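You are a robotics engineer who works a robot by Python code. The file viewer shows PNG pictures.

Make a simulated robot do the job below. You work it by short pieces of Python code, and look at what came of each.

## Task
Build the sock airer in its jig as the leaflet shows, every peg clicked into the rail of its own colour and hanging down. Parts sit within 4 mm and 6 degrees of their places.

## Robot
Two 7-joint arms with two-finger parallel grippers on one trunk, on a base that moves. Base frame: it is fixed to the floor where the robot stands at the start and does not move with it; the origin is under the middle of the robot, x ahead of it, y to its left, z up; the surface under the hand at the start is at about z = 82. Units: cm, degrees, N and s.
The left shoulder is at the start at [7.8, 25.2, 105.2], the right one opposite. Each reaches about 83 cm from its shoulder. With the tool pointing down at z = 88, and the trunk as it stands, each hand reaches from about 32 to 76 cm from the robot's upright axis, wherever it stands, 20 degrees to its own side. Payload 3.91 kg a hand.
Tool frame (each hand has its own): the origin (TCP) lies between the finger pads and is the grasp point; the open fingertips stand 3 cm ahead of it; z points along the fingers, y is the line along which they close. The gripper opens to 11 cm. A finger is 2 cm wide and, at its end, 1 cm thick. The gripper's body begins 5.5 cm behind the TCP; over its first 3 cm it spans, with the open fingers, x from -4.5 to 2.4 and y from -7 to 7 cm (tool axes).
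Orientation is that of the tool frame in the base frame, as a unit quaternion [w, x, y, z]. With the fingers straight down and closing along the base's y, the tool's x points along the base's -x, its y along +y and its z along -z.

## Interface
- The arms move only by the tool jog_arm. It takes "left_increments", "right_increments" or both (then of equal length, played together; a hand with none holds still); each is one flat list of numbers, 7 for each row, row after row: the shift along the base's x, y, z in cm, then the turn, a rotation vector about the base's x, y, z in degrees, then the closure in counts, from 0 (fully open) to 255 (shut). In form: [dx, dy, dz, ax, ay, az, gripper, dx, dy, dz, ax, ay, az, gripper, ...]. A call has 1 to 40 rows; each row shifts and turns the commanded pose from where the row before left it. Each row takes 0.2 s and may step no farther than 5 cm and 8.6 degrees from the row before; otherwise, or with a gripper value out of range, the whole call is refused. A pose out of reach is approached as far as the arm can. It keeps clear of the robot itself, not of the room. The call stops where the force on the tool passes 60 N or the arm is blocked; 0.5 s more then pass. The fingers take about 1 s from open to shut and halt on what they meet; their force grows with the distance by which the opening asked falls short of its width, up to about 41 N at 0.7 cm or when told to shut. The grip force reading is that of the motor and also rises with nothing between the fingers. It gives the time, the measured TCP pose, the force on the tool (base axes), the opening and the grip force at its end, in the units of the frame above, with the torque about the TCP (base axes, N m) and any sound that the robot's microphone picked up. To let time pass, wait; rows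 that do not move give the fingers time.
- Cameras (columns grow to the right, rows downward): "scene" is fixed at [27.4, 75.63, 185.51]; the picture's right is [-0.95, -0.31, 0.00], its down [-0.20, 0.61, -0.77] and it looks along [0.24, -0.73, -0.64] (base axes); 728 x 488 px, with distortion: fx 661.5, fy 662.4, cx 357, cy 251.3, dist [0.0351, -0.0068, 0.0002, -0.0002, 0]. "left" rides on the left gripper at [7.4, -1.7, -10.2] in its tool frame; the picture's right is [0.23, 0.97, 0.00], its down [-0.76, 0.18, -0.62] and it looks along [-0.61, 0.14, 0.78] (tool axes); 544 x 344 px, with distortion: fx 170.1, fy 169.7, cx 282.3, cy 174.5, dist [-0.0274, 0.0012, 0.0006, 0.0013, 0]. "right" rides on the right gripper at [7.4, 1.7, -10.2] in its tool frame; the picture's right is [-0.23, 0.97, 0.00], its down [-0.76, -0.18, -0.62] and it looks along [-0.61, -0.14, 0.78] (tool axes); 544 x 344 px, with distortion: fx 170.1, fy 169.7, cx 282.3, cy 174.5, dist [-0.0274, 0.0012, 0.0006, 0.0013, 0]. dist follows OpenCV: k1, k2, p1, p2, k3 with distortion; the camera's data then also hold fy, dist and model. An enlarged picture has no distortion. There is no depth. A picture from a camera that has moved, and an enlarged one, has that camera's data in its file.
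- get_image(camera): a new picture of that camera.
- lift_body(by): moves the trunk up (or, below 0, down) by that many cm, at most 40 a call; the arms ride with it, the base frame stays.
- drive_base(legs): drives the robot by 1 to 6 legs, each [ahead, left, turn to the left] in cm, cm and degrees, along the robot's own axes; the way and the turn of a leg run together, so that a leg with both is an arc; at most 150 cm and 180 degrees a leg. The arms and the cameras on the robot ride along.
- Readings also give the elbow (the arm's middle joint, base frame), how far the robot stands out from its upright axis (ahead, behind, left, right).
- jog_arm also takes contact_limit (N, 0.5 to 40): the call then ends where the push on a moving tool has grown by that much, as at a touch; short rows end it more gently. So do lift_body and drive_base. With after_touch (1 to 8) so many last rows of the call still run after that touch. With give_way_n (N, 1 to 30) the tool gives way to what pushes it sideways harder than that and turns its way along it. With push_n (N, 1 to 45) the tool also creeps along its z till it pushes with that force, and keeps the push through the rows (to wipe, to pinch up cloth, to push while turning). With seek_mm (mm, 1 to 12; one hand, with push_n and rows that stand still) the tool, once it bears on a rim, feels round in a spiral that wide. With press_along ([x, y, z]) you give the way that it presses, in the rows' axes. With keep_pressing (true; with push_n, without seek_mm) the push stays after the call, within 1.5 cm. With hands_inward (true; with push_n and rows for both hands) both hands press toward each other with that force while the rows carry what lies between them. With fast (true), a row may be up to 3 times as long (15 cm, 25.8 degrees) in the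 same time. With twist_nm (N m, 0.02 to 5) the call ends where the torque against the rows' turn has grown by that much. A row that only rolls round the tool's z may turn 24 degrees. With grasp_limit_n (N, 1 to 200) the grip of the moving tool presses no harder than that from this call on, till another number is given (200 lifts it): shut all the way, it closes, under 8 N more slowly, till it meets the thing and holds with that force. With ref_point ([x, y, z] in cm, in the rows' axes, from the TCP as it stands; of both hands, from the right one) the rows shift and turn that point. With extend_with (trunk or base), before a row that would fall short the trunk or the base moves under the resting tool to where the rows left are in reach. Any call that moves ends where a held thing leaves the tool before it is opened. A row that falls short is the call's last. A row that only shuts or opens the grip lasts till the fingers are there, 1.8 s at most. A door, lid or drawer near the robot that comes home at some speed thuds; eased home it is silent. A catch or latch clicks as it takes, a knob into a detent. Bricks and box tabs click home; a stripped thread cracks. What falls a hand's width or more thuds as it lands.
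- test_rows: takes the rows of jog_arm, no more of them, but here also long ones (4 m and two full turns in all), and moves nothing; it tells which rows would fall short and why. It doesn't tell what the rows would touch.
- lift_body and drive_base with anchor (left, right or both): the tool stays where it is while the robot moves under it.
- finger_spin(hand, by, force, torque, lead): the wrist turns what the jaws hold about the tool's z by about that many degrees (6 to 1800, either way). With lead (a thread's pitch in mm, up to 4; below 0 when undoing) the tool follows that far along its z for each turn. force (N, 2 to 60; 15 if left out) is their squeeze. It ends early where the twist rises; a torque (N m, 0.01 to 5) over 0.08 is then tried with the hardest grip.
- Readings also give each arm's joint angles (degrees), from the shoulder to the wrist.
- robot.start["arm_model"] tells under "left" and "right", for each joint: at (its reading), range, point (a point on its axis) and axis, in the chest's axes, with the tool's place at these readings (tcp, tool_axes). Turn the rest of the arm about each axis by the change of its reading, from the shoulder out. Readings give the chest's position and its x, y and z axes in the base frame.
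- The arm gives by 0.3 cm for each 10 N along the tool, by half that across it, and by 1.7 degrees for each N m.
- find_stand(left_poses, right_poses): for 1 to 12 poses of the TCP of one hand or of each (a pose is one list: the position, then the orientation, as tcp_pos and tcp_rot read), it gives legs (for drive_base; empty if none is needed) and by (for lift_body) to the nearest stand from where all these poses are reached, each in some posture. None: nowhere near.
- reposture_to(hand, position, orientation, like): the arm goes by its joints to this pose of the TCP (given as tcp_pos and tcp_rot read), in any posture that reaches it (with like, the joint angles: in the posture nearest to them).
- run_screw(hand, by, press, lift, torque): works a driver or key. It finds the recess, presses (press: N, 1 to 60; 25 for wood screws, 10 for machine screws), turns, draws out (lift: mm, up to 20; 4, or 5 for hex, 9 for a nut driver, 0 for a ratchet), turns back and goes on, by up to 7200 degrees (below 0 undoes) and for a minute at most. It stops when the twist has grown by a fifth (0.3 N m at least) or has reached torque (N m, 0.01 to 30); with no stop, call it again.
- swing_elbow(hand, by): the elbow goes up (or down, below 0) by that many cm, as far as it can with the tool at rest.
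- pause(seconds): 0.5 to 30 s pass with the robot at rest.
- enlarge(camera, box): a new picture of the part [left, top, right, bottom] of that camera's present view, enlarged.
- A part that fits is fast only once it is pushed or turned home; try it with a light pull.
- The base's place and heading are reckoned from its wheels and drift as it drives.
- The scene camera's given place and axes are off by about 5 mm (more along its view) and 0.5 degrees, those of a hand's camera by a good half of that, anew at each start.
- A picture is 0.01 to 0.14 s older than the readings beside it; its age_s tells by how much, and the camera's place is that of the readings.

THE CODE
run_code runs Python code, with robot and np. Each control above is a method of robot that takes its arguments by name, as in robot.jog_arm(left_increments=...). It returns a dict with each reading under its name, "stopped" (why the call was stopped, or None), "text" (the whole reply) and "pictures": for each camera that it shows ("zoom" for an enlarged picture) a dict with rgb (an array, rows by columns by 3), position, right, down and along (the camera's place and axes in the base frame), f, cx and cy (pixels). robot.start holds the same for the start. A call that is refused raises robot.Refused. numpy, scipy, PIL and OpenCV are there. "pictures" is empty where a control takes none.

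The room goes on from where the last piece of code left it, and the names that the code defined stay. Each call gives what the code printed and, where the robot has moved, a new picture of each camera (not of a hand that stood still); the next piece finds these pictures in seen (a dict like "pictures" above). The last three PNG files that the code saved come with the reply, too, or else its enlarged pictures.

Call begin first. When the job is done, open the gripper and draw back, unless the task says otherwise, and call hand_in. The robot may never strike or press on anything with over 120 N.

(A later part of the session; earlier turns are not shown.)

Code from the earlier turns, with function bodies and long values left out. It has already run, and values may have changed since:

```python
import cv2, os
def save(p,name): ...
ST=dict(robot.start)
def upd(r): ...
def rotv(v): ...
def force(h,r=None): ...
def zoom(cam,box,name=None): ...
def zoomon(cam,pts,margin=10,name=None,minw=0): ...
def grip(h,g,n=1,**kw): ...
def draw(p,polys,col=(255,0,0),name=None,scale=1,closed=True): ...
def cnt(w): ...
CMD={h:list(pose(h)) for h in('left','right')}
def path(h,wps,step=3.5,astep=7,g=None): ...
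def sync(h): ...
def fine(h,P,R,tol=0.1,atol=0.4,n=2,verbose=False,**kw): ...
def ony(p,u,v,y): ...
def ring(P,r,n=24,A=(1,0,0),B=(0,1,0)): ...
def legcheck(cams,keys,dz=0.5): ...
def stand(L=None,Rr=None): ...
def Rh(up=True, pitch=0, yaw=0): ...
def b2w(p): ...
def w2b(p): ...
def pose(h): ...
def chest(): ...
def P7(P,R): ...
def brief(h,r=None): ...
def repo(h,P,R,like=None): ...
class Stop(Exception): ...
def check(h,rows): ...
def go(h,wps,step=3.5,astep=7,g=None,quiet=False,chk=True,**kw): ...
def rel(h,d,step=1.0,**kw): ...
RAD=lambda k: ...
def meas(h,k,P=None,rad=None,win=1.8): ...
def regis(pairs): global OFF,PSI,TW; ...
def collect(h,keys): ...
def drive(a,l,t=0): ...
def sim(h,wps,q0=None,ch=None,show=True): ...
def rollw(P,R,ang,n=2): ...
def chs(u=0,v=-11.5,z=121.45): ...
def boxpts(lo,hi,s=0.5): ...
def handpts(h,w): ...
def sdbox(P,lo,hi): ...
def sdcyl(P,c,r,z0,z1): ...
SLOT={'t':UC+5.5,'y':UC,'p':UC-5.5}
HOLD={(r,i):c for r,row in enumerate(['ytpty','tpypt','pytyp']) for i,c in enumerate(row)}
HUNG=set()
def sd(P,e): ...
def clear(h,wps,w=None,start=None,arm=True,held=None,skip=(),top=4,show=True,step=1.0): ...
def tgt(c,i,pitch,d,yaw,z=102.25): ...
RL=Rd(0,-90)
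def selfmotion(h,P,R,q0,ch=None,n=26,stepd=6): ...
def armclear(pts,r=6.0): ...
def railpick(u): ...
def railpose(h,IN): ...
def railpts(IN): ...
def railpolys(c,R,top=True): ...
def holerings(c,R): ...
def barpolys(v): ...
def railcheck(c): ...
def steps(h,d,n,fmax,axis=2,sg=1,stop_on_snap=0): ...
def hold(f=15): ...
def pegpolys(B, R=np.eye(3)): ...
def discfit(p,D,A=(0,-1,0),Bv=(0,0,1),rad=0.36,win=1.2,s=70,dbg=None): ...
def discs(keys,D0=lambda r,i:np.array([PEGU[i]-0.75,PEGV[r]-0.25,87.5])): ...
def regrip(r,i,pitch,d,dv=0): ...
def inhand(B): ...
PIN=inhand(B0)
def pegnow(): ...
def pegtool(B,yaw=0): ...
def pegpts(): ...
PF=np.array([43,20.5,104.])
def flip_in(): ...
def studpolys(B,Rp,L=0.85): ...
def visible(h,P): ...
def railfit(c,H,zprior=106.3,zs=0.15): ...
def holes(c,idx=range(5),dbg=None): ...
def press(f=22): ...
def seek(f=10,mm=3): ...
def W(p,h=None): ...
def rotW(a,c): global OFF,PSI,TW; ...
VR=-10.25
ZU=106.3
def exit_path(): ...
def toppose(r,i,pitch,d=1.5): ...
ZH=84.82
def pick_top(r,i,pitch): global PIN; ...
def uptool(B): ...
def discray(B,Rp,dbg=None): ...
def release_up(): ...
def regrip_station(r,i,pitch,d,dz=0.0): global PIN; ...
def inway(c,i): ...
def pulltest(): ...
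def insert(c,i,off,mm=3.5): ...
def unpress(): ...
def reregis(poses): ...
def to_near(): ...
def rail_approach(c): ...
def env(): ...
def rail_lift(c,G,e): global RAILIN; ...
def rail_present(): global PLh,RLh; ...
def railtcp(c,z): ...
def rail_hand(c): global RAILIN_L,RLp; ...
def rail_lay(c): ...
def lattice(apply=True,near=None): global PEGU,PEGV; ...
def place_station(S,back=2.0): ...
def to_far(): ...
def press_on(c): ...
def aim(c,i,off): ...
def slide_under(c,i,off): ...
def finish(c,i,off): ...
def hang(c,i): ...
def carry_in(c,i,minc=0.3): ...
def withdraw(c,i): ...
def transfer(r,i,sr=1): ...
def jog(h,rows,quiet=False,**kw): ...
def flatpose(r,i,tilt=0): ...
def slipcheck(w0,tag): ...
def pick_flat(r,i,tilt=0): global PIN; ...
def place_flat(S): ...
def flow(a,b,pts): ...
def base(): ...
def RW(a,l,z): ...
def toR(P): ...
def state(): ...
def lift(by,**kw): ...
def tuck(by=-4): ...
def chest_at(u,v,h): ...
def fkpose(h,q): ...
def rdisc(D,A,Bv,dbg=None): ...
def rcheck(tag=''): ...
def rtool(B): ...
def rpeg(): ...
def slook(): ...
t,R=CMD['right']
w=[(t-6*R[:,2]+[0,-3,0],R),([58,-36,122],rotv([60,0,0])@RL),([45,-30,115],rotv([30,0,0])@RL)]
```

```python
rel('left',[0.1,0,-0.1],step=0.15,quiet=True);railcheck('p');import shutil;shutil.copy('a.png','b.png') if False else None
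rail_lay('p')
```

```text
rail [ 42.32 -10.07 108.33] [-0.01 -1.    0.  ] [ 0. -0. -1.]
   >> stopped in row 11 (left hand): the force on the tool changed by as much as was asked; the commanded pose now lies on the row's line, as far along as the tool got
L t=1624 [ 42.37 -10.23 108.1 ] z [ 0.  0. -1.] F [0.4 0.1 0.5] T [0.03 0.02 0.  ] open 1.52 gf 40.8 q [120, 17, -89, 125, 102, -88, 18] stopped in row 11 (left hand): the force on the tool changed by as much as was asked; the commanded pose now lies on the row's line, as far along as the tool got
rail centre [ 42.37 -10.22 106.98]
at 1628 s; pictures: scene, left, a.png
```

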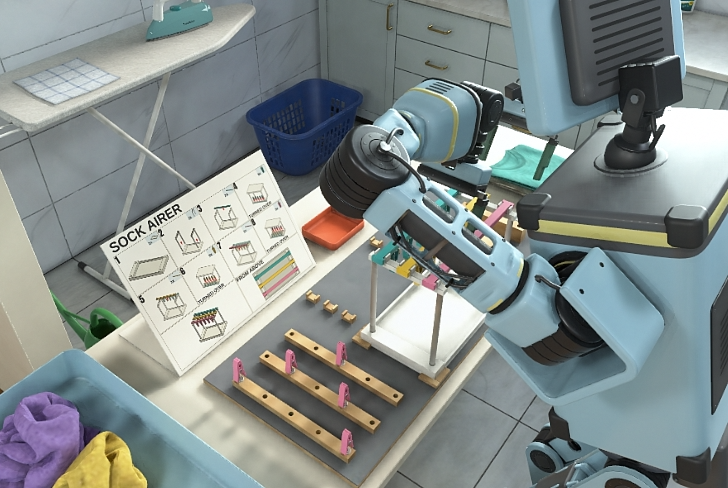

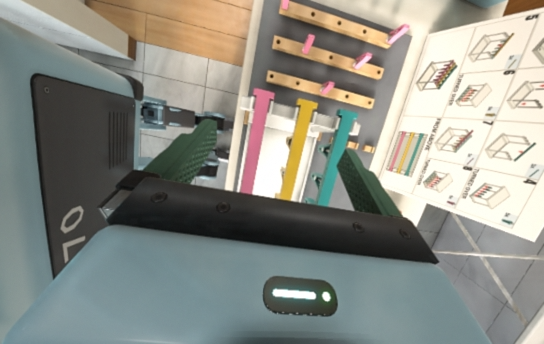

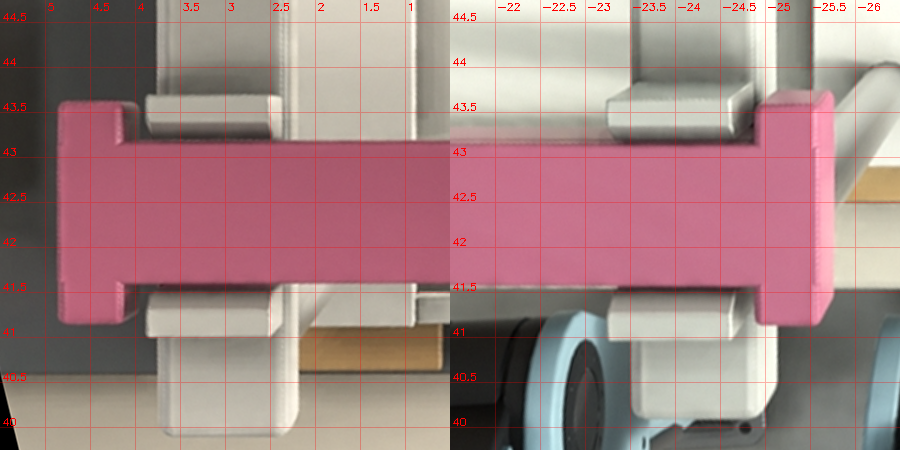

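```python
to_far();state()
w=[([46,21,106],Rh(True,-60))];clear('left',w);go('left',w,step=3,astep=7,quiet=True,g=cnt(3.2))
PEGU=[42.37+6.5*i for i in range(5)];PEGV=[12.9,20.43,27.93]
lattice();print(np.round(PEGU,2),np.round(PEGV,2))
press_on('p')
```

```text
clear: finger-railp 3.3@0, finger-railt 3.5@0, finger-barL 3.6@0, finger-raily 4.2@0
[-2.99, -11.47, -19.2] None [  1.02 -11.76   0.  ] 0.23247050555387005
[ -0.87 -11.83 126.21]
regis n=11 yaw -0.04 shift at features [-0.14  0.05] rms 0.029 max 0.08
base [  0.9 -11.7] 0.2 chest(R) [ -2.   -0.1 126.2] pitch 7.1 out [57.7, 28.0, 54.7, 52.1] travel [-51.4, 0.1]
   left tcp [ 45.4  20.8 112.9] elbow [ 25.4  36.  127.4] q [ 100.   48.  -87.  102.   78. -115.  -39.]
   right tcp [ 53.8 -37.9 106. ] elbow [ 27.5 -56.8 122.2] q [  88.   41.  -78.   89. -107.   93. -104.]
clear: >3
    (0, 3) [0.04 0.22]    (0, 4) [0.02 0.2 ]    (1, 0) [0.14 0.17]    (1, 2) [0.08 0.16]    (1, 4) [0.03 0.14]    (2, 1) [0.12 0.13]    (2, 2) [0.09 0.12]    (2, 3) [0.06 0.11]
   lattice off [0.08 0.15 0.  ]
[42.45 48.95 55.45 61.95 68.45] [13.05 20.58 28.08]
clear: finger-railp 0.9@2, finger-raily 3.8@2
   >> stopped in row 7 (right hand): the force on the tool changed by as much as was asked; the commanded pose now lies on the row's line, as far along as the tool got
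R t=1651 [ 42.27 -10.37 110.58] z [ 0. -0. -1.] F [-0.8  0.7  0. ] T [-0.02 -0.04 -0.02] open 0.01 gf 31.3 q [99, 10, -87, 90, -88, 94, -100] stopped in row 7 (right hand): the force on the tool changed by as much as was asked; the commanded pose now lies on the row's line, as far along as the tool got
R t=1653 [ 42.26 -10.37 110.54] z [ 0.01  0.   -1.  ] F [-0.4 -2.1 23.2] T [-0.09  0.07  0.04] open 0.01 gf 31.1 q [99, 10, -87, 90, -88, 93, -100] 
R t=1653 [ 42.26 -10.37 110.54] z [ 0.01  0.   -1.  ] F [-0.8 -2.1 21.7] T [-0.09  0.02 -0.03] open 0.01 gf 31.1 q [99, 10, -87, 90, -88, 93, -100]
at 1653 s; pictures: scene, right, left, b.png
```

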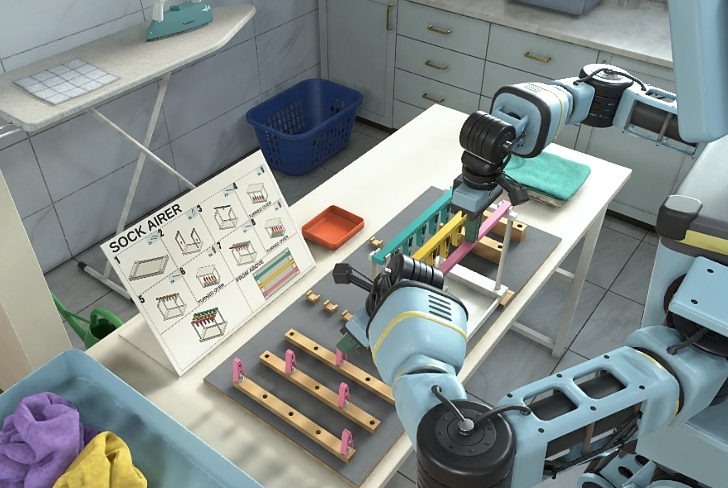

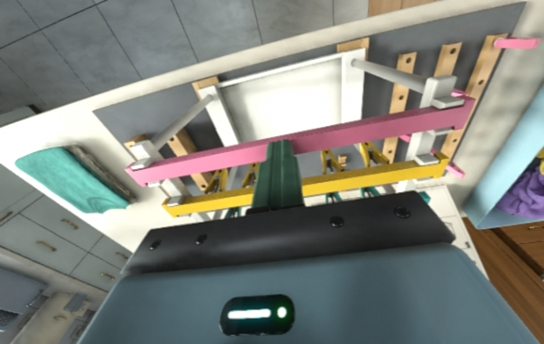

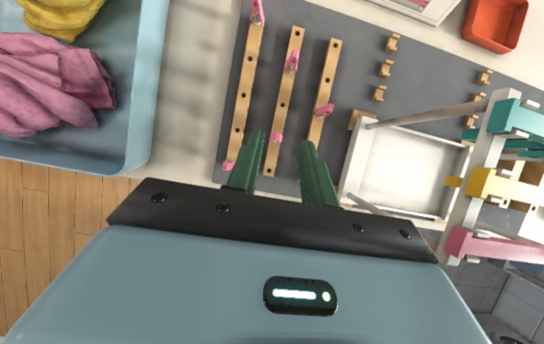

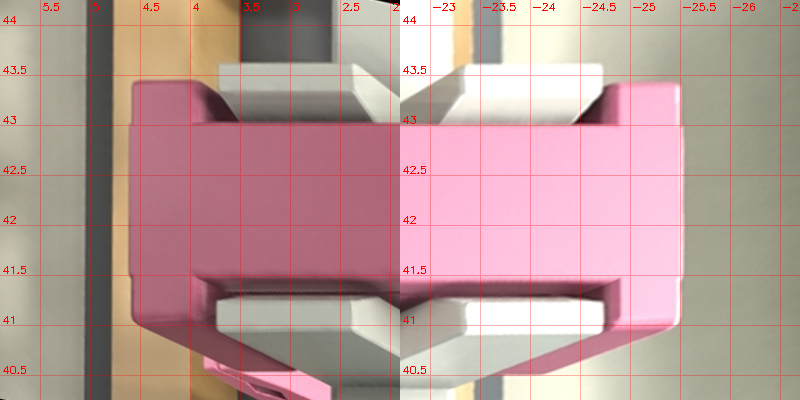

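```python
PIN0=[PIN[0].copy(),PIN[1].copy()];H0=dict(HOLD);HU0=set(HUNG)
plan=[((2,0),5,2),((1,1),13,0),((0,2),15,4),((1,3),15,1),((2,4),15,3)]
for (r_,i_),pit,hi in plan:
    P,R=regrip(r_,i_,pit,1.5);P=P+[0,0,-0.15];back=3.5
    w=[(PF,Rh(True,0)),(P-back*R[:,2]+[0,0,5],R),(P-back*R[:,2],R),(P,R)]
    print((r_,i_),pit,hi);clear('left',w[1:],3.2,start=w[0],skip=('peg%d%d'%(r_,i_),'pegw%d%d'%(r_,i_)))
    B=np.array([PEGU[i_],PEGV[r_],ZH]);PIN=[R.T@(B-P),R.T];HOLD.pop((r_,i_))
    yaw,A,Bw=inway('p',hi)
    w2=[(P+[0,0,5.5],R)]+flip_in()+[pegtool(a,yaw) for a in A]+[pegtool(b,yaw) for b in Bw]
    clear('left',w2[1:],1.6,start=w2[0],held=pegpts())
    print('   ',check('left',path('left',w+w2+[pegtool([SLOT['p'],VR+4.8*(2-hi),ZU])],5,8)));HUNG.add(('p',hi))
PIN=PIN0;HOLD.clear();HOLD.update(H0);HUNG.clear();HUNG.update(HU0)
```

```text
(2, 0) 5 2
clear: motor-board 1.6@2, motor-table 2.6@2, finger-strip2 2.6@2, body-board 3.7@2
clear: held-railp 0.7@7, finger-legNL 2.0@4, held-barL 2.5@4, held-legNL 2.8@4
    None
(1, 1) 13 0
clear: motor-strip1 0.9@2, finger-strip1 2.4@2, motor-board 2.6@2, body-strip1 3.0@2
clear: held-railp 0.7@7, finger-legNL 0.9@7, held-barL 1.9@6, held-legNL 2.0@6
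    None
(0, 2) 15 4
clear: motor-strip0 1.2@2, finger-strip0 2.4@2, motor-board 2.9@2, body-endL 3.1@2
clear: held-railp 0.7@7, finger-legNR 1.1@7, finger-legNL 2.0@4, held-barL 2.0@4
    None
(1, 3) 15 1
clear: motor-strip1 1.2@2, finger-strip1 2.4@2, motor-board 2.9@2, body-strip1 3.2@2
clear: held-railp 0.7@7, finger-hungp2 1.8@7, finger-hungp0 1.8@7, finger-legNL 2.0@4
    None
(2, 4) 15 3
clear: motor-strip2 1.2@2, finger-strip2 2.4@2, motor-board 2.9@2, body-strip2 3.2@2
clear: held-railp 0.7@7, finger-hungp2 1.8@7, finger-hungp4 1.8@7, finger-legNL 2.0@4
    None
at 1653 s; pictures: scene
```

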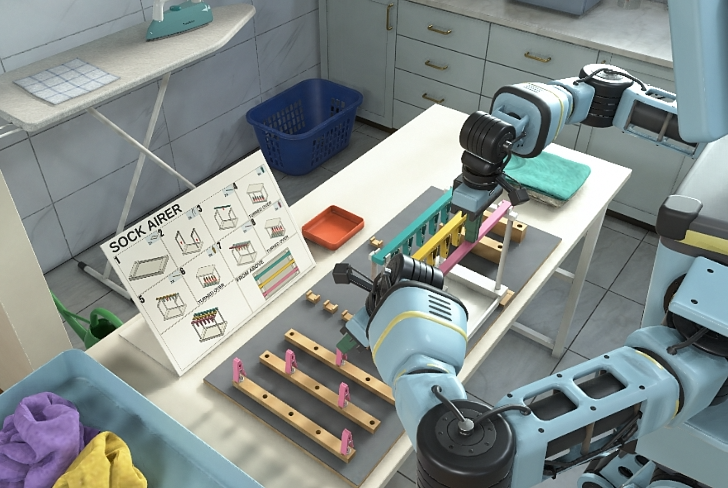

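```python
regrip_station(2,0,5,1.5,dz=-0.15)
off=carry_in('p',2);print(off)
```

```text
clear: motor-board 1.6@2, motor-table 2.6@2, finger-strip2 2.6@2, body-board 3.7@2
   disc off [ 0.   -0.07  0.14] min [ 0.06 -0.07  0.1 ] 0.36 0.006 81 True
L t=1660 [40.96 28.02 88.71] z [ 1.    0.01 -0.09] F [ 0.2 -0.3 -0.6] T [-0.01 -0.01  0.04] open 1.57 gf 40.5 q [56, 68, -113, 105, -63, -69, -38] 
   disc off [-0.   -0.07 -0.04] min [-0.03 -0.07 -0.02] 0.37 0.004 56 True
PIN [-3.66  0.07  1.86]
clear: held-railp 0.7@7, finger-legNL 2.0@4, held-barL 2.4@4, held-legNL 2.7@4
   holes [0, 3, 4] rail off [0.04 0.05 0.08] 0.072
[0.04 0.05 0.  ]
at 1675 s; pictures: scene, left, a.png
```

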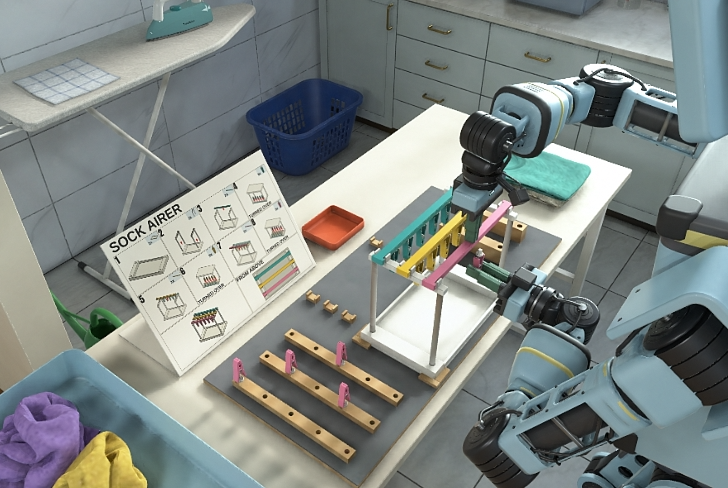

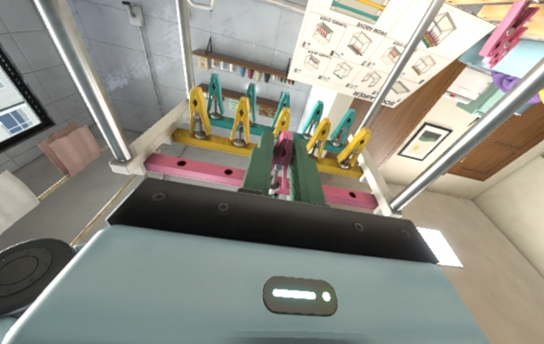

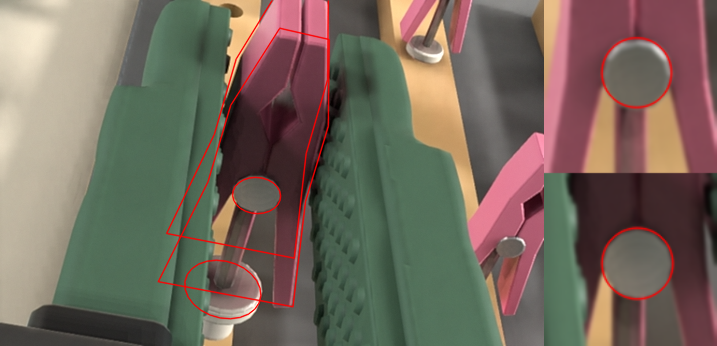

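```python
off=np.array([0.03,0.0,0]);slide_under('p',2,off);finish('p',2,off)
```

```text
peg vs hole [ 0.04 -0.05 -1.44] F [ 0.  -0.1 -0.1] R [-0.2  0.6 21.5]
   >> the left tool went since the first touch: [0.01, 0.03, 0.53] | heard: snap | stopped in row 3 (left hand): it sank and bears again, or is held from two sides; the commanded pose is now the measured one
L t=1680 [ 40.8  -10.27 102.23] z [ 1.   -0.01  0.08] F [ 1.2 -1.5 -5.7] T [ 0.05  0.09 -0.01] open 1.56 gf 41.0 q [40, 18, -84, 113, -59, -87, 82] stopped in row 3 (left hand): it sank and bears again, or is held from two sides; the commanded pose is now the measured one
   end vs nominal [ 0.11  0.03 -0.28] aimed [0.03 0.   0.  ] R [-0.4  0.4 22.6]
   pull [ 1.2 -2.4  5.6] moved -0.03
clear: finger-hungp2 0.9@0, finger-hungwp2 1.6@0, finger-legNL 1.7@2, finger-barL 3.5@2
at 1692 s; pictures: scene, left, a.png, b.png
```

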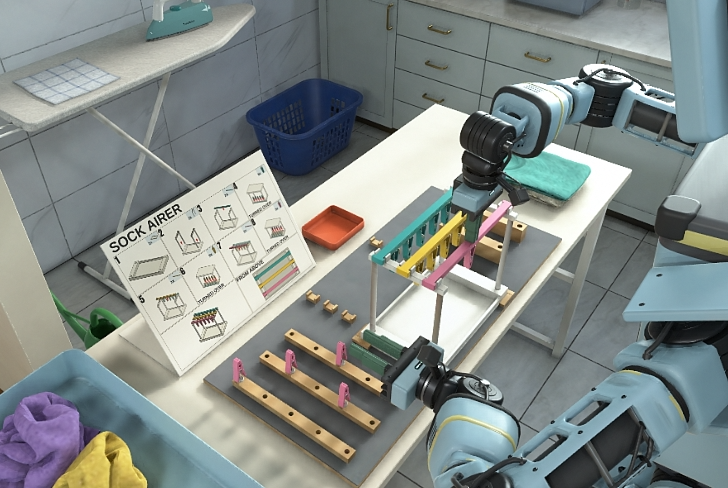

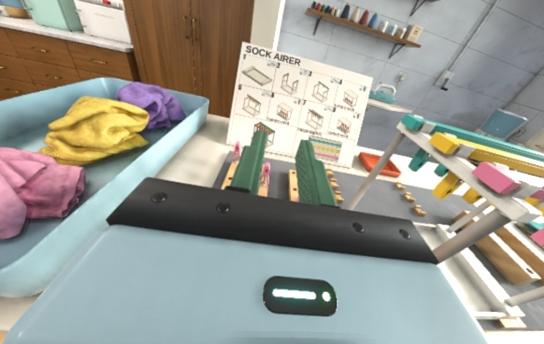

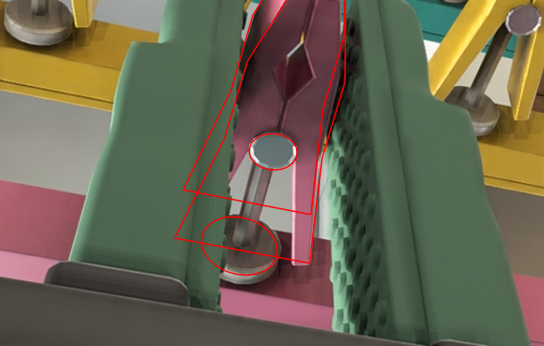

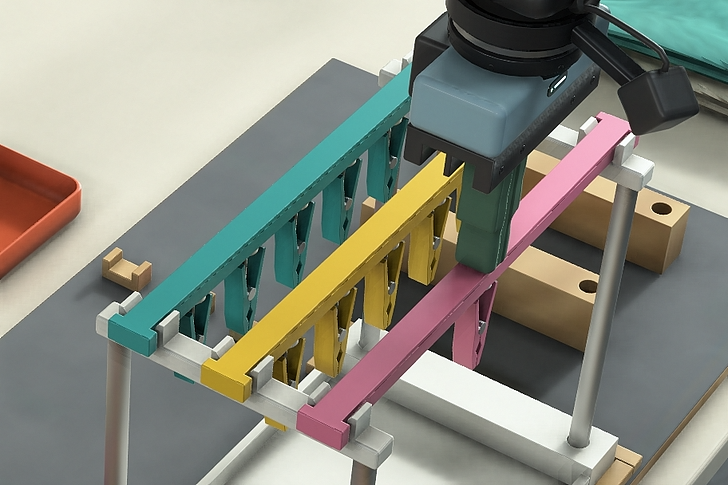

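```python
regrip_station(1,1,13,1.5,dz=-0.15)
try: off=carry_in('p',0)
except Stop as e: print('STOP',e);off=None
print(off,force('left'))
```

```text
clear: motor-strip1 0.9@2, finger-strip1 2.4@2, motor-board 2.6@2, body-strip1 3.0@2
   disc off [ 0.   -0.1   0.07] min [ 0.03 -0.11  0.04] 0.37 0.004 35 True
L t=1697 [47.47 20.61 88.83] z [ 0.98 -0.   -0.22] F [ 0.6 -0.4  0.3] T [-0.01 -0.03 -0.01] open 1.58 gf 41.2 q [59, 58, -106, 104, -44, -60, -54] 
   disc off [-0.   -0.07 -0.15] min [-0.08 -0.05 -0.06] 0.37 0.006 54 True
PIN [-3.61  0.05  2.28]
clear: held-railp 0.7@7, finger-legNL 1.0@7, held-barL 1.9@7, held-legNL 2.0@6
   holes [1, 3, 4] rail off [0.06 0.06 0.05] 0.05
[0.09 0.04 0.  ] [0.03 0.22 0.6 ]
at 1711 s; pictures: scene, left, a.png
```

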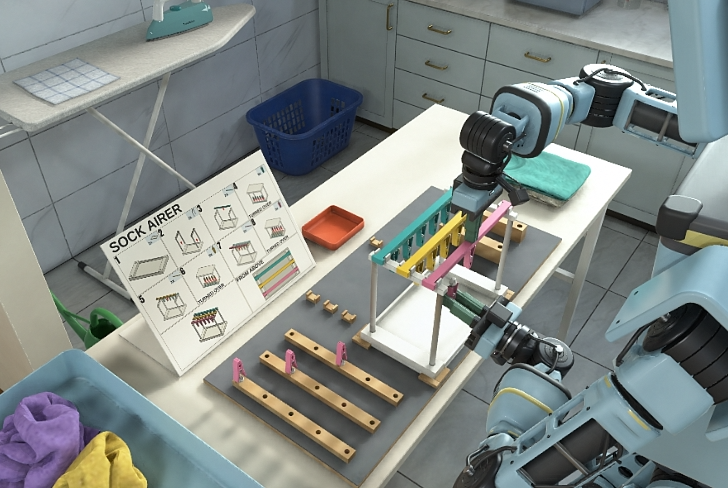

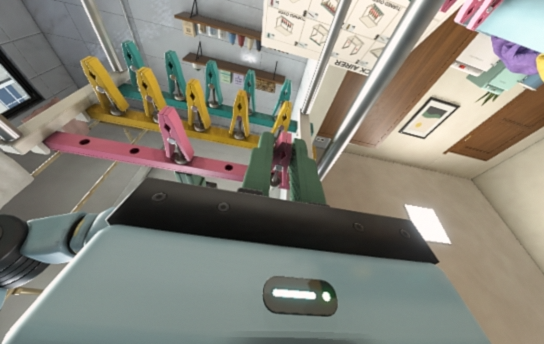

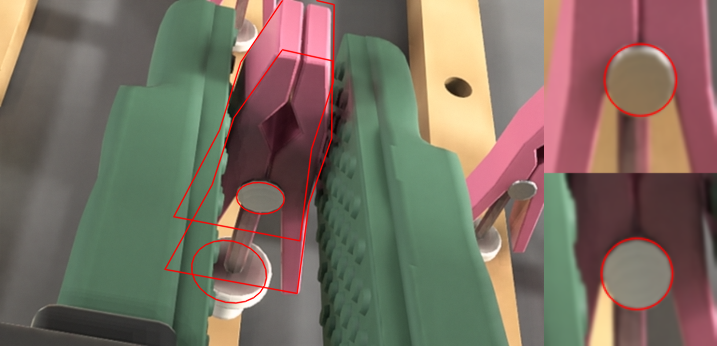

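```python
def finish_outer(c,i,off):
    ok=insert(c,i,off,mm=3)
    B,Rp=pegnow();draw(zoomon('left',[B-[0,0,2]],0,minw=100),pegpolys(B,Rp),name='a.png')
    if not ok: raise Stop('no snap')
    if not pulltest(): raise Stop('pull test')
    grip('left',cnt(2.4),n=2,quiet=True);sync('left');HUNG.add((c,i));print('open',ST['left_opening'],force('left'))
    t,R=CMD['left'];sg=np.sign(2-i)
    w=[(t-1.5*R[:,2]+[0,-0.1*sg,-0.35],R),(t-3.2*R[:,2]+[0,-0.3*sg,-0.6],R),([35,t[1]-1.5*sg,100.5],Rh(False,0,0))]
    if clear('left',w)<0.05 or clear('left',exit_path(),start=w[-1])<0.5: raise Stop('clearance')
    go('left',w[:2],step=0.6,astep=3,quiet=True,contact_limit=3)
    if ST['stopped']: raise Stop('touch')
    go('left',w[2:],step=1.5,astep=5,quiet=True);go('left',exit_path(),step=3.5,astep=8,quiet=True)
    zoom('scene',[360,170,520,300],'b.png')
off=np.array([0.09,0.02,0]);slide_under('p',0,off);finish_outer('p',0,off)
```

```text
peg vs hole [ 0.03  0.1  -1.4 ] F [ 0.1 -0.5  0.6] R [-0.1  0.3 20.8]
   >> the left tool went since the first touch: [-0.03, 0.02, 0.56] | heard: snap | stopped in row 3 (left hand): it sank and bears again, or is held from two sides; the commanded pose is now the measured one
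L t=1716 [ 40.89  -0.64 102.13] z [ 0.98 -0.01  0.2 ] F [-2.  -0.2 -7.6] T [-0.02  0.02 -0.01] open 1.58 gf 41.1 q [38, 34, -82, 119, -67, -81, 92] stopped in row 3 (left hand): it sank and bears again, or is held from two sides; the commanded pose is now the measured one
   end vs nominal [ 0.14  0.05 -0.17] aimed [0.09 0.02 0.  ] R [-0.4  0.4 21.1]
   pull [1.5 0.8 4.3] moved -0.04
open 2.48 [-0.22 -0.29  0.4 ]
clear: finger-hungp0 0.3@1, finger-legNL 0.4@0, finger-hungwp0 0.4@0, finger-barL 1.4@0
clear: finger-legNL 1.7@1, finger-hungp0 3.4@0, finger-barL 3.5@1
at 1730 s; pictures: scene, left, a.png, b.png
```

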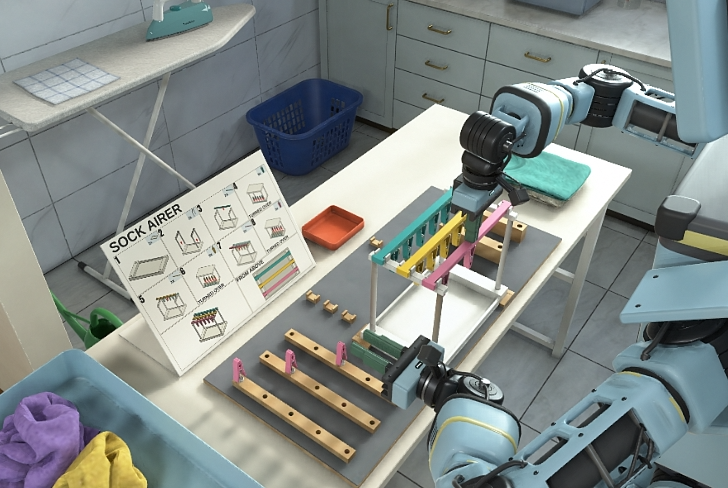

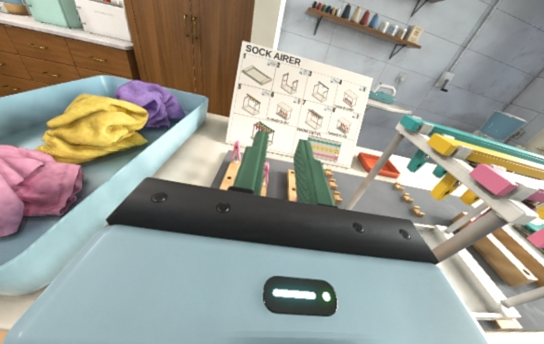

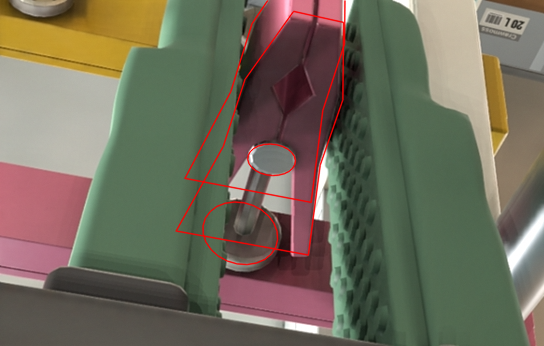

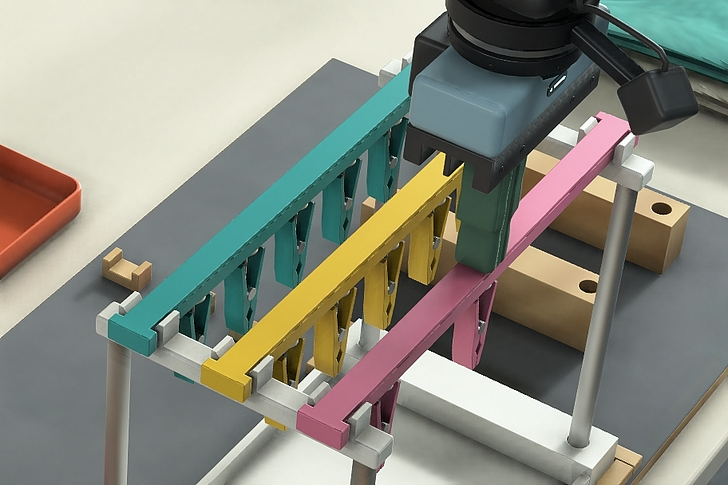

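```python
regrip_station(0,2,15,1.5,dz=-0.15)
try: off=carry_in('p',4)
except Stop as e: print('STOP',e);off=None
print(off,force('left'))
```

```text
clear: motor-strip0 1.2@2, finger-strip0 2.4@2, motor-board 2.9@2, body-endL 3.1@2
   disc off [ 0.   -0.02  0.01] min [ 0.   -0.02  0.01] 0.38 0.004 29 True
L t=1735 [53.72 13.11 88.85] z [ 0.97 -0.   -0.26] F [0.1 0.1 0.5] T [-0.01 -0.03  0.01] open 1.6 gf 40.9 q [60, 45, -99, 96, -33, -59, -64] 
   disc off [ 0.   -0.07 -0.12] min [-0.06 -0.06 -0.04] 0.37 0.011 33 True
PIN [-3.51  0.06  2.65]
clear: held-railp 0.7@7, finger-legNR 1.1@7, held-barL 1.9@4, finger-legNL 2.0@4
   holes [1] rail off [ 0.02 -0.05  0.05] 0.0
[0.1  0.02 0.  ] [ 0.2  -0.57 -0.1 ]
at 1751 s; pictures: scene, left, a.png
```

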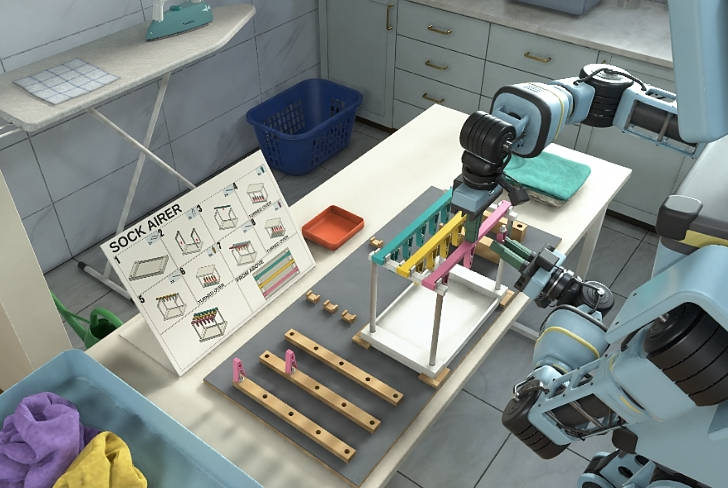

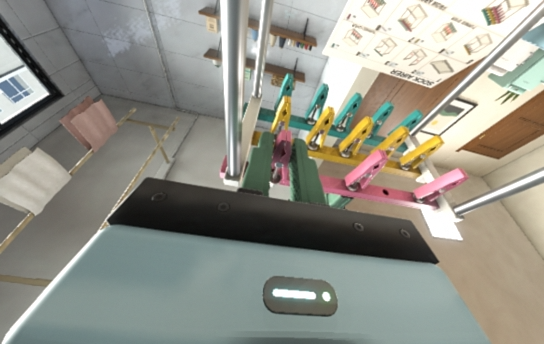

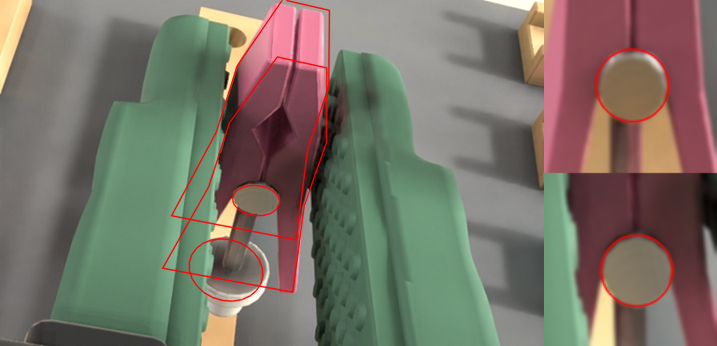

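```python
off=np.array([0.08,0.0,0]);slide_under('p',4,off);finish_outer('p',4,off)
```

```text
peg vs hole [ 0.09  0.07 -1.33] F [-0.5  1.5 -0.4] R [ 0.3 -0.3 21.9]
   >> the left tool went since the first touch: [-0.03, 0.01, 0.53] | heard: snap | stopped in row 3 (left hand): it sank and bears again, or is held from two sides; the commanded pose is now the measured one
L t=1756 [ 40.6  -19.85 102.15] z [ 0.97 -0.    0.24] F [-1.1  0.8 -6. ] T [-0.03  0.08  0.01] open 1.59 gf 41.2 q [36, 0, -82, 92, -74, -82, 86] stopped in row 3 (left hand): it sank and bears again, or is held from two sides; the commanded pose is now the measured one
   end vs nominal [ 0.08  0.03 -0.11] aimed [0.08 0.   0.  ] R [-0.2 -0.3 21.4]
   pull [ 0.1 -1.   3.4] moved -0.03
open 2.42 [-0.4  -0.67 -0.4 ]
clear: finger-hungp4 0.2@1, finger-hungwp4 0.4@0, finger-legNR 0.8@0, finger-barR 1.8@0
clear: finger-legNL 1.7@1, finger-hungp2 3.4@0, finger-barL 3.5@1, finger-hungp4 3.6@0
at 1769 s; pictures: scene, left, a.png, b.png
```

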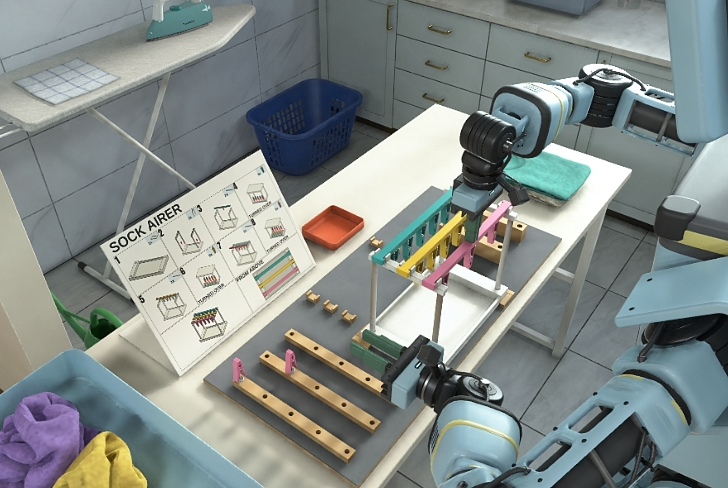

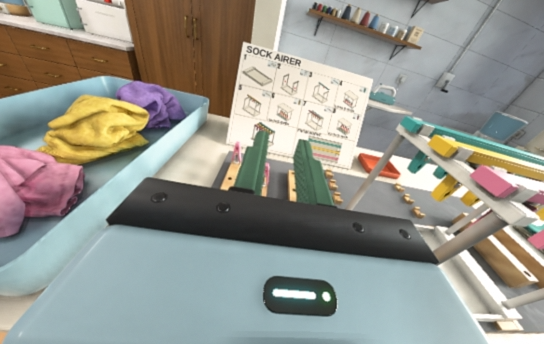

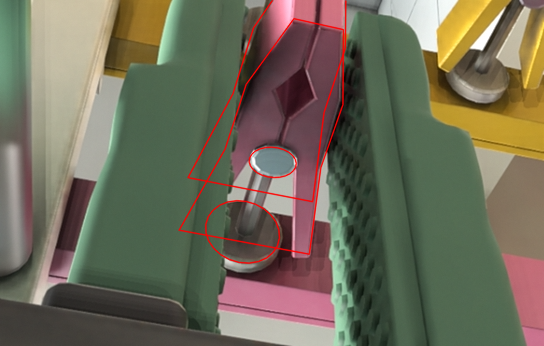

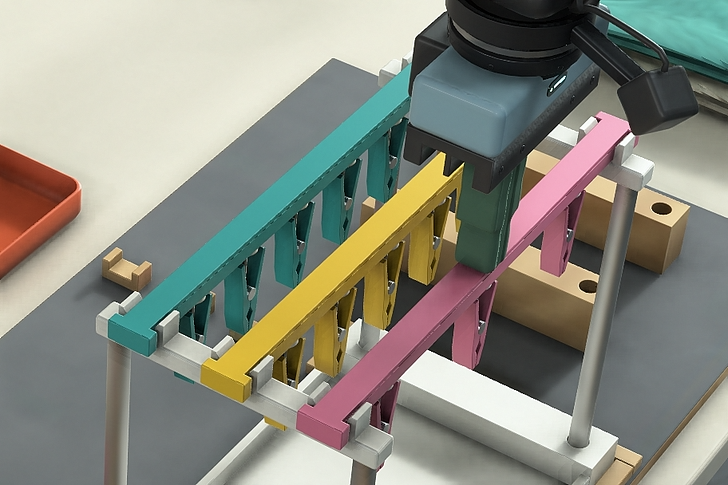

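```python
regrip_station(1,3,15,1.4,dz=-0.15)
try: off=carry_in('p',1)
except Stop as e: print('STOP',e);off=None
print(off,force('left'))
```

```text
clear: motor-strip1 1.2@2, finger-strip1 2.4@2, motor-board 2.9@2, body-strip1 3.2@2
   disc off [ 0.   -0.06  0.25] min [ 0.12 -0.08  0.14] 0.37 0.004 22 True
L t=1776 [60.79 20.54 88.96] z [ 0.96  0.   -0.26] F [-0.2  0.  -0.7] T [-0.   -0.02 -0.03] open 1.55 gf 41.2 q [60, 46, -91, 80, -36, -40, -60] 
   disc off [ 0.   -0.16 -0.62] min [-0.31 -0.1  -0.22] 0.34 0.023 20 True
PIN [-3.52  0.    2.3 ]
clear: held-railp 0.7@7, finger-hungp2 1.8@7, finger-hungp0 1.8@7, finger-legNL 2.0@4
   holes [3] rail off [ 0.11 -0.01  0.05] 0.0
[0.11 0.02 0.  ] [ 0.   0.  -0.5]
at 1792 s; pictures: scene, left, a.png
```

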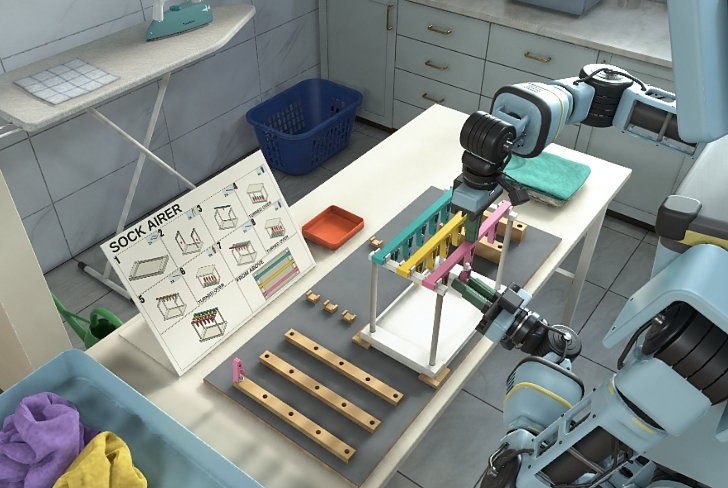

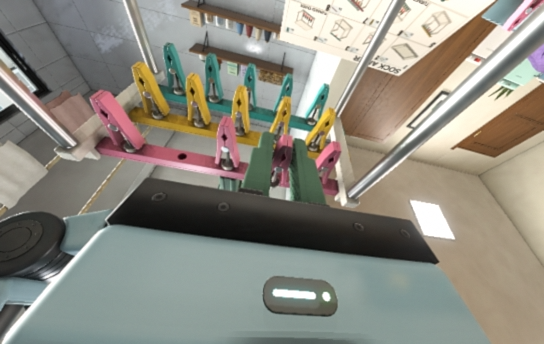

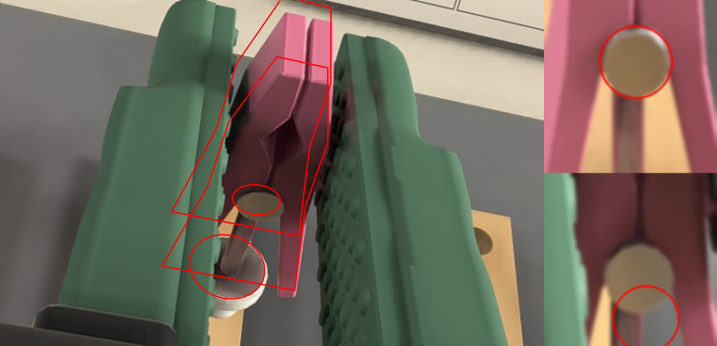

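```python
dbg=[];B,Rp=pegnow();o=discray(B,Rp,dbg)
if o is not None and np.linalg.norm(o[1])<0.3: PIN[0]=PIN[0]+pose('left')[1].T@o[1]
print(PIN[0]);B,Rp=pegnow()
a=draw(zoomon('left',[B-[0,0,2.5]],0,minw=100),pegpolys(B,Rp));save(np.hstack([a,cv2.resize(dbg[0],(a.shape[0],a.shape[0]))]),'a.png')
p=zoomon('scene',[B-[0,0,1]],0,minw=120);save(p,'b.png')
```

```text
disc off [0.   0.08 0.19] min [-0.1   0.07  0.07] 0.38 0.011 73 True
[-3.61  0.07  2.22]
at 1792 s; pictures: a.png, b.png
```

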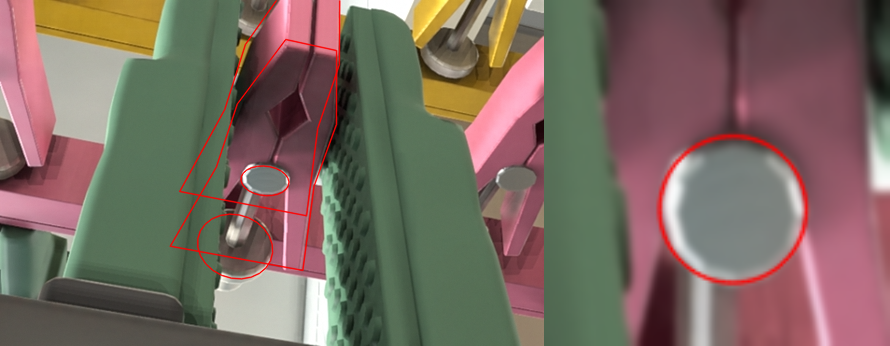

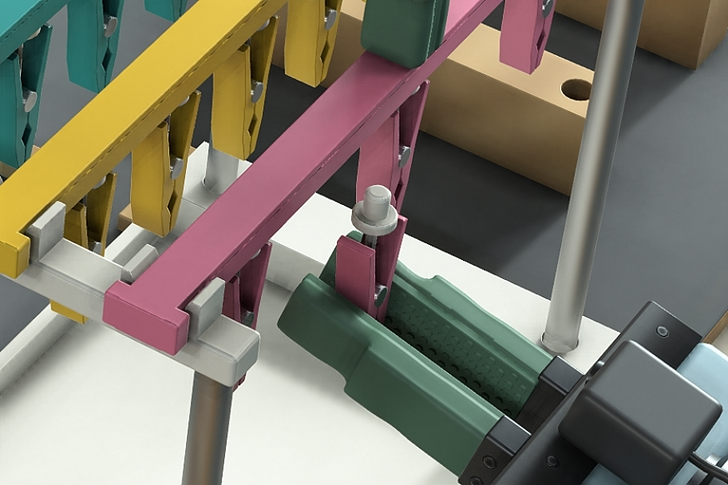

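```python
off=np.array([0.1,0.02,0]);slide_under('p',1,off);finish('p',1,off)
```

```text
peg vs hole [-0.03  0.04 -1.38] F [-0.6  0.1  0.6] R [ 0.5 -0.  21.3]
   >> the left tool went since the first touch: [0.02, -0.02, 0.48] | heard: snap | stopped in row 3 (left hand): it sank and bears again, or is held from two sides; the commanded pose is now the measured one
L t=1797 [ 41.22  -5.48 101.92] z [0.96 0.   0.26] F [-1.4 -0.5 -3.9] T [-0.   -0.02 -0.02] open 1.54 gf 41.3 q [30, 23, -75, 111, -76, -76, 90] stopped in row 3 (left hand): it sank and bears again, or is held from two sides; the commanded pose is now the measured one
   end vs nominal [ 0.15  0.04 -0.31] aimed [0.1  0.02 0.  ] R [ 0.2 -0.2 20.7]
   pull [-1.1  1.7  4.7] moved -0.02
clear: finger-hungp1 0.4@0, finger-hungp2 1.5@0, finger-hungwp1 1.5@0, finger-legNL 1.7@2
at 1809 s; pictures: scene, left, a.png, b.png
```

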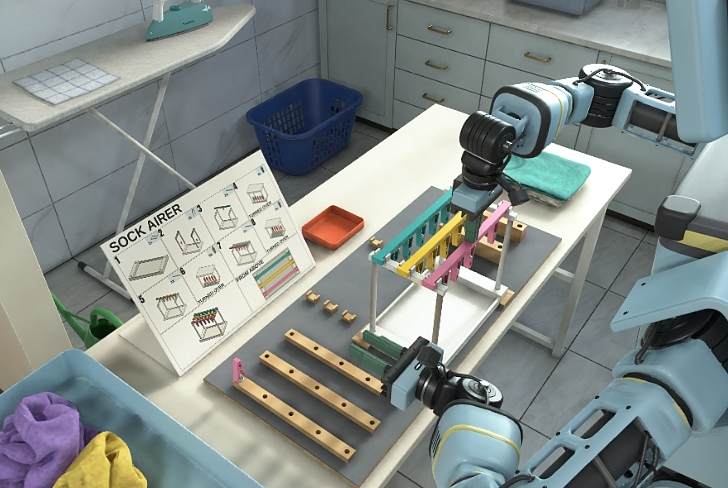

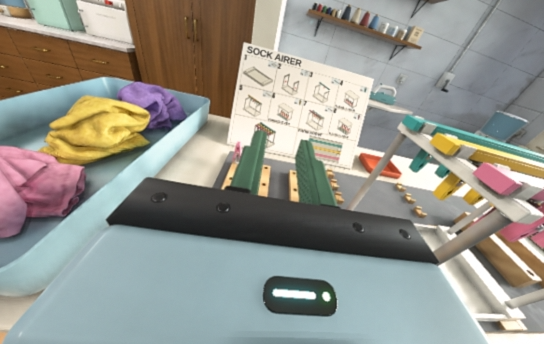

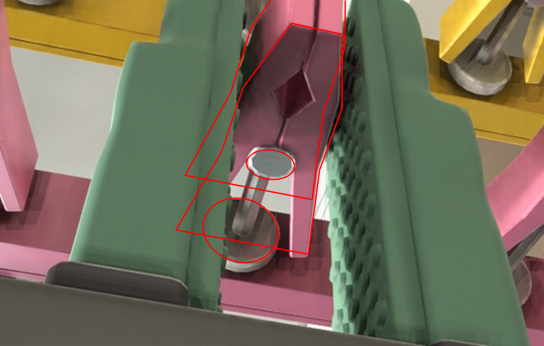

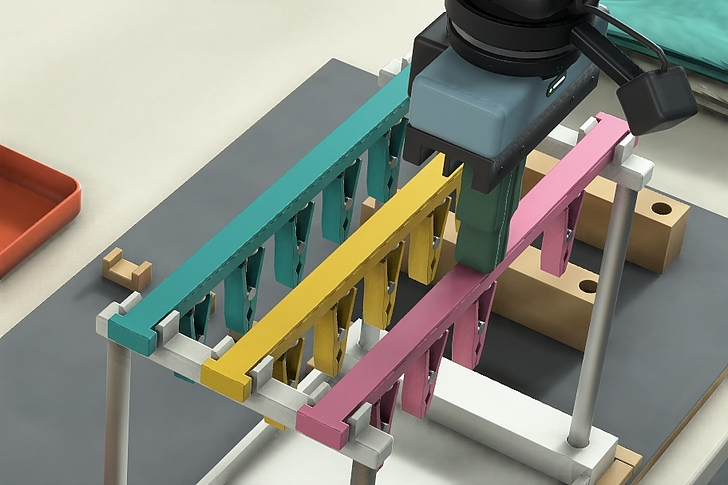

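```python
r_,i_,pit,d=2,4,14,1.4
P,R=regrip(r_,i_,pit,d);P=P+[0,0,-0.15];B=np.array([PEGU[i_],PEGV[r_],ZH]);back=5.0-d
w=[(P-back*R[:,2]+[0,0,5],R),(P-back*R[:,2],R)]
assert clear('left',w+[(P,R)],3.2,skip=('peg24','pegw24'))>0.5
go('left',w,g=cnt(3.2),step=2,astep=6,quiet=True);upd(robot.pause(seconds=0.5))
dbg=[];o=discray(B,np.eye(3),dbg)
a=draw(zoomon('left',[B+[0,0,3]],0,minw=100),pegpolys(B));save(np.hstack([a,cv2.resize(dbg[0],(a.shape[0],a.shape[0]))]),'a.png')
```

```text
clear: motor-strip2 1.1@2, finger-strip2 2.4@2, motor-board 2.8@2, body-strip2 3.1@2
   disc off [ 0.   -0.44 -0.44] min [-0.25 -0.4  -0.2 ] 0.22 0.005 32 False
at 1813 s; pictures: scene, left, a.png
```

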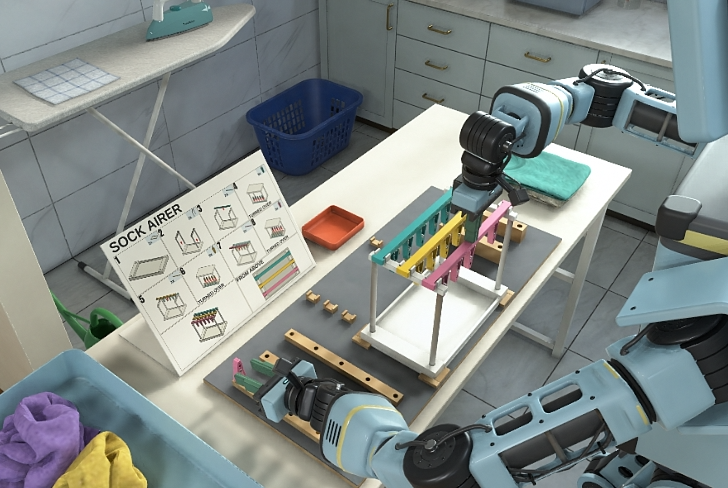

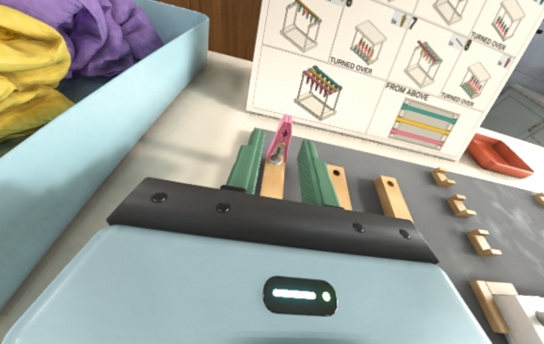

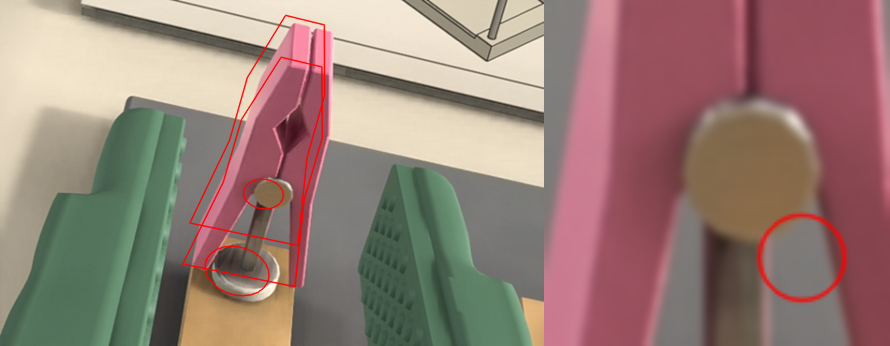

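```python
e=np.array([0,-0.18,0]);B=B+e;t=pose('left')[0]
rel('left',P+e-t,step=0.8,quiet=True);fine('left',P+e,R,tol=0.15);assert np.linalg.norm(force('left'))<4
grip('left',255,n=3);assert 1.25<ST['left_opening']<1.9
PIN=inhand(B);PIN[0][1]=0.06;HOLD.pop((r_,i_),None)
rel('left',[0,0,1.5],step=0.4,quiet=True);rel('left',[0,0,4],step=1.5,quiet=True);upd(robot.pause(seconds=0.5))
B,Rp=pegnow();print(PIN[0],ST['left_opening']);draw(zoomon('left',[B+[0,0,3]],0,minw=100),pegpolys(B,Rp),name='a.png')
```

```text
L t=1816 [67.12 27.79 88.77] z [ 0.97  0.   -0.24] F [-0.4 -0.1  0.5] T [0.   0.   0.04] open 1.6 gf 40.8 q [57, 39, -77, 54, -59, -20, -43] 
[-3.52  0.06  2.23] 1.6
at 1819 s; pictures: scene, left, a.png
```

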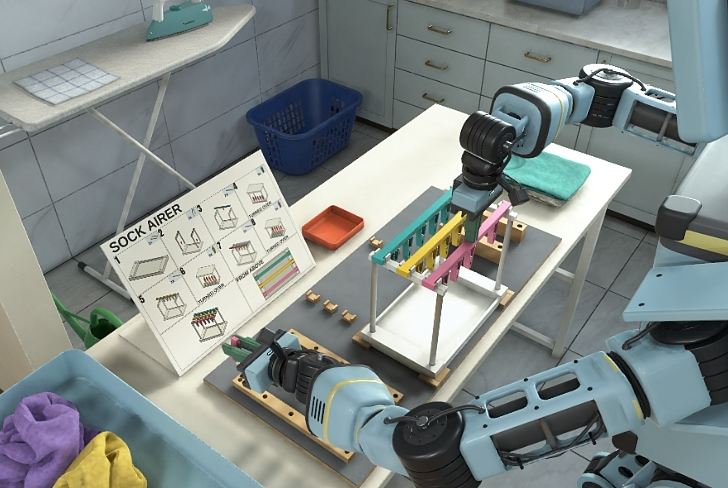

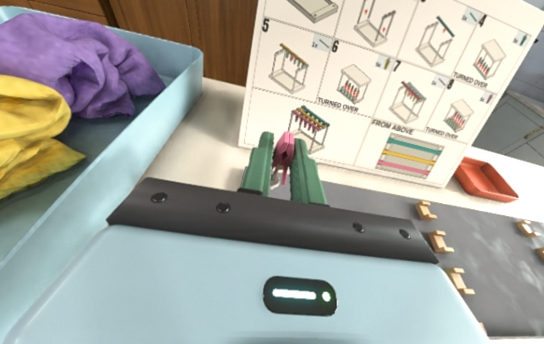

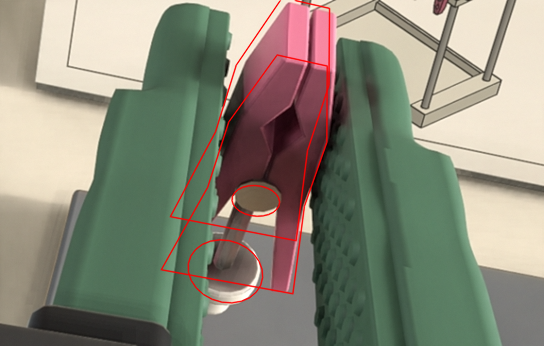

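```python
zoom('left',[240,0,520,190],'c.png');zoom('scene',[90,140,330,390],'b.png')
try: off=carry_in('p',3)
except Stop as e: print('STOP',e);off=None
dbg=[];B,Rp=pegnow();o=discray(B,Rp,dbg)
if o is not None and np.linalg.norm(o[1])<0.3: PIN[0]=PIN[0]+pose('left')[1].T@o[1]
print(off,PIN[0]);B,Rp=pegnow()
a=draw(zoomon('left',[B-[0,0,2.5]],0,minw=100),pegpolys(B,Rp));save(np.hstack([a,cv2.resize(dbg[0],(a.shape[0],a.shape[0]))]),'a.png')
```

```text
clear: held-railp 0.7@7, finger-hungp4 1.7@7, finger-hungp2 1.9@7, finger-legNL 2.0@4
   disc off [ 0.    0.01 -0.05] min [ 0.02  0.01 -0.02] 0.37 0.006 55 True
[ 0.12  0.04 -0.  ] [-3.49  0.07  2.25]
at 1832 s; pictures: scene, left, c.png, b.png, a.png
```

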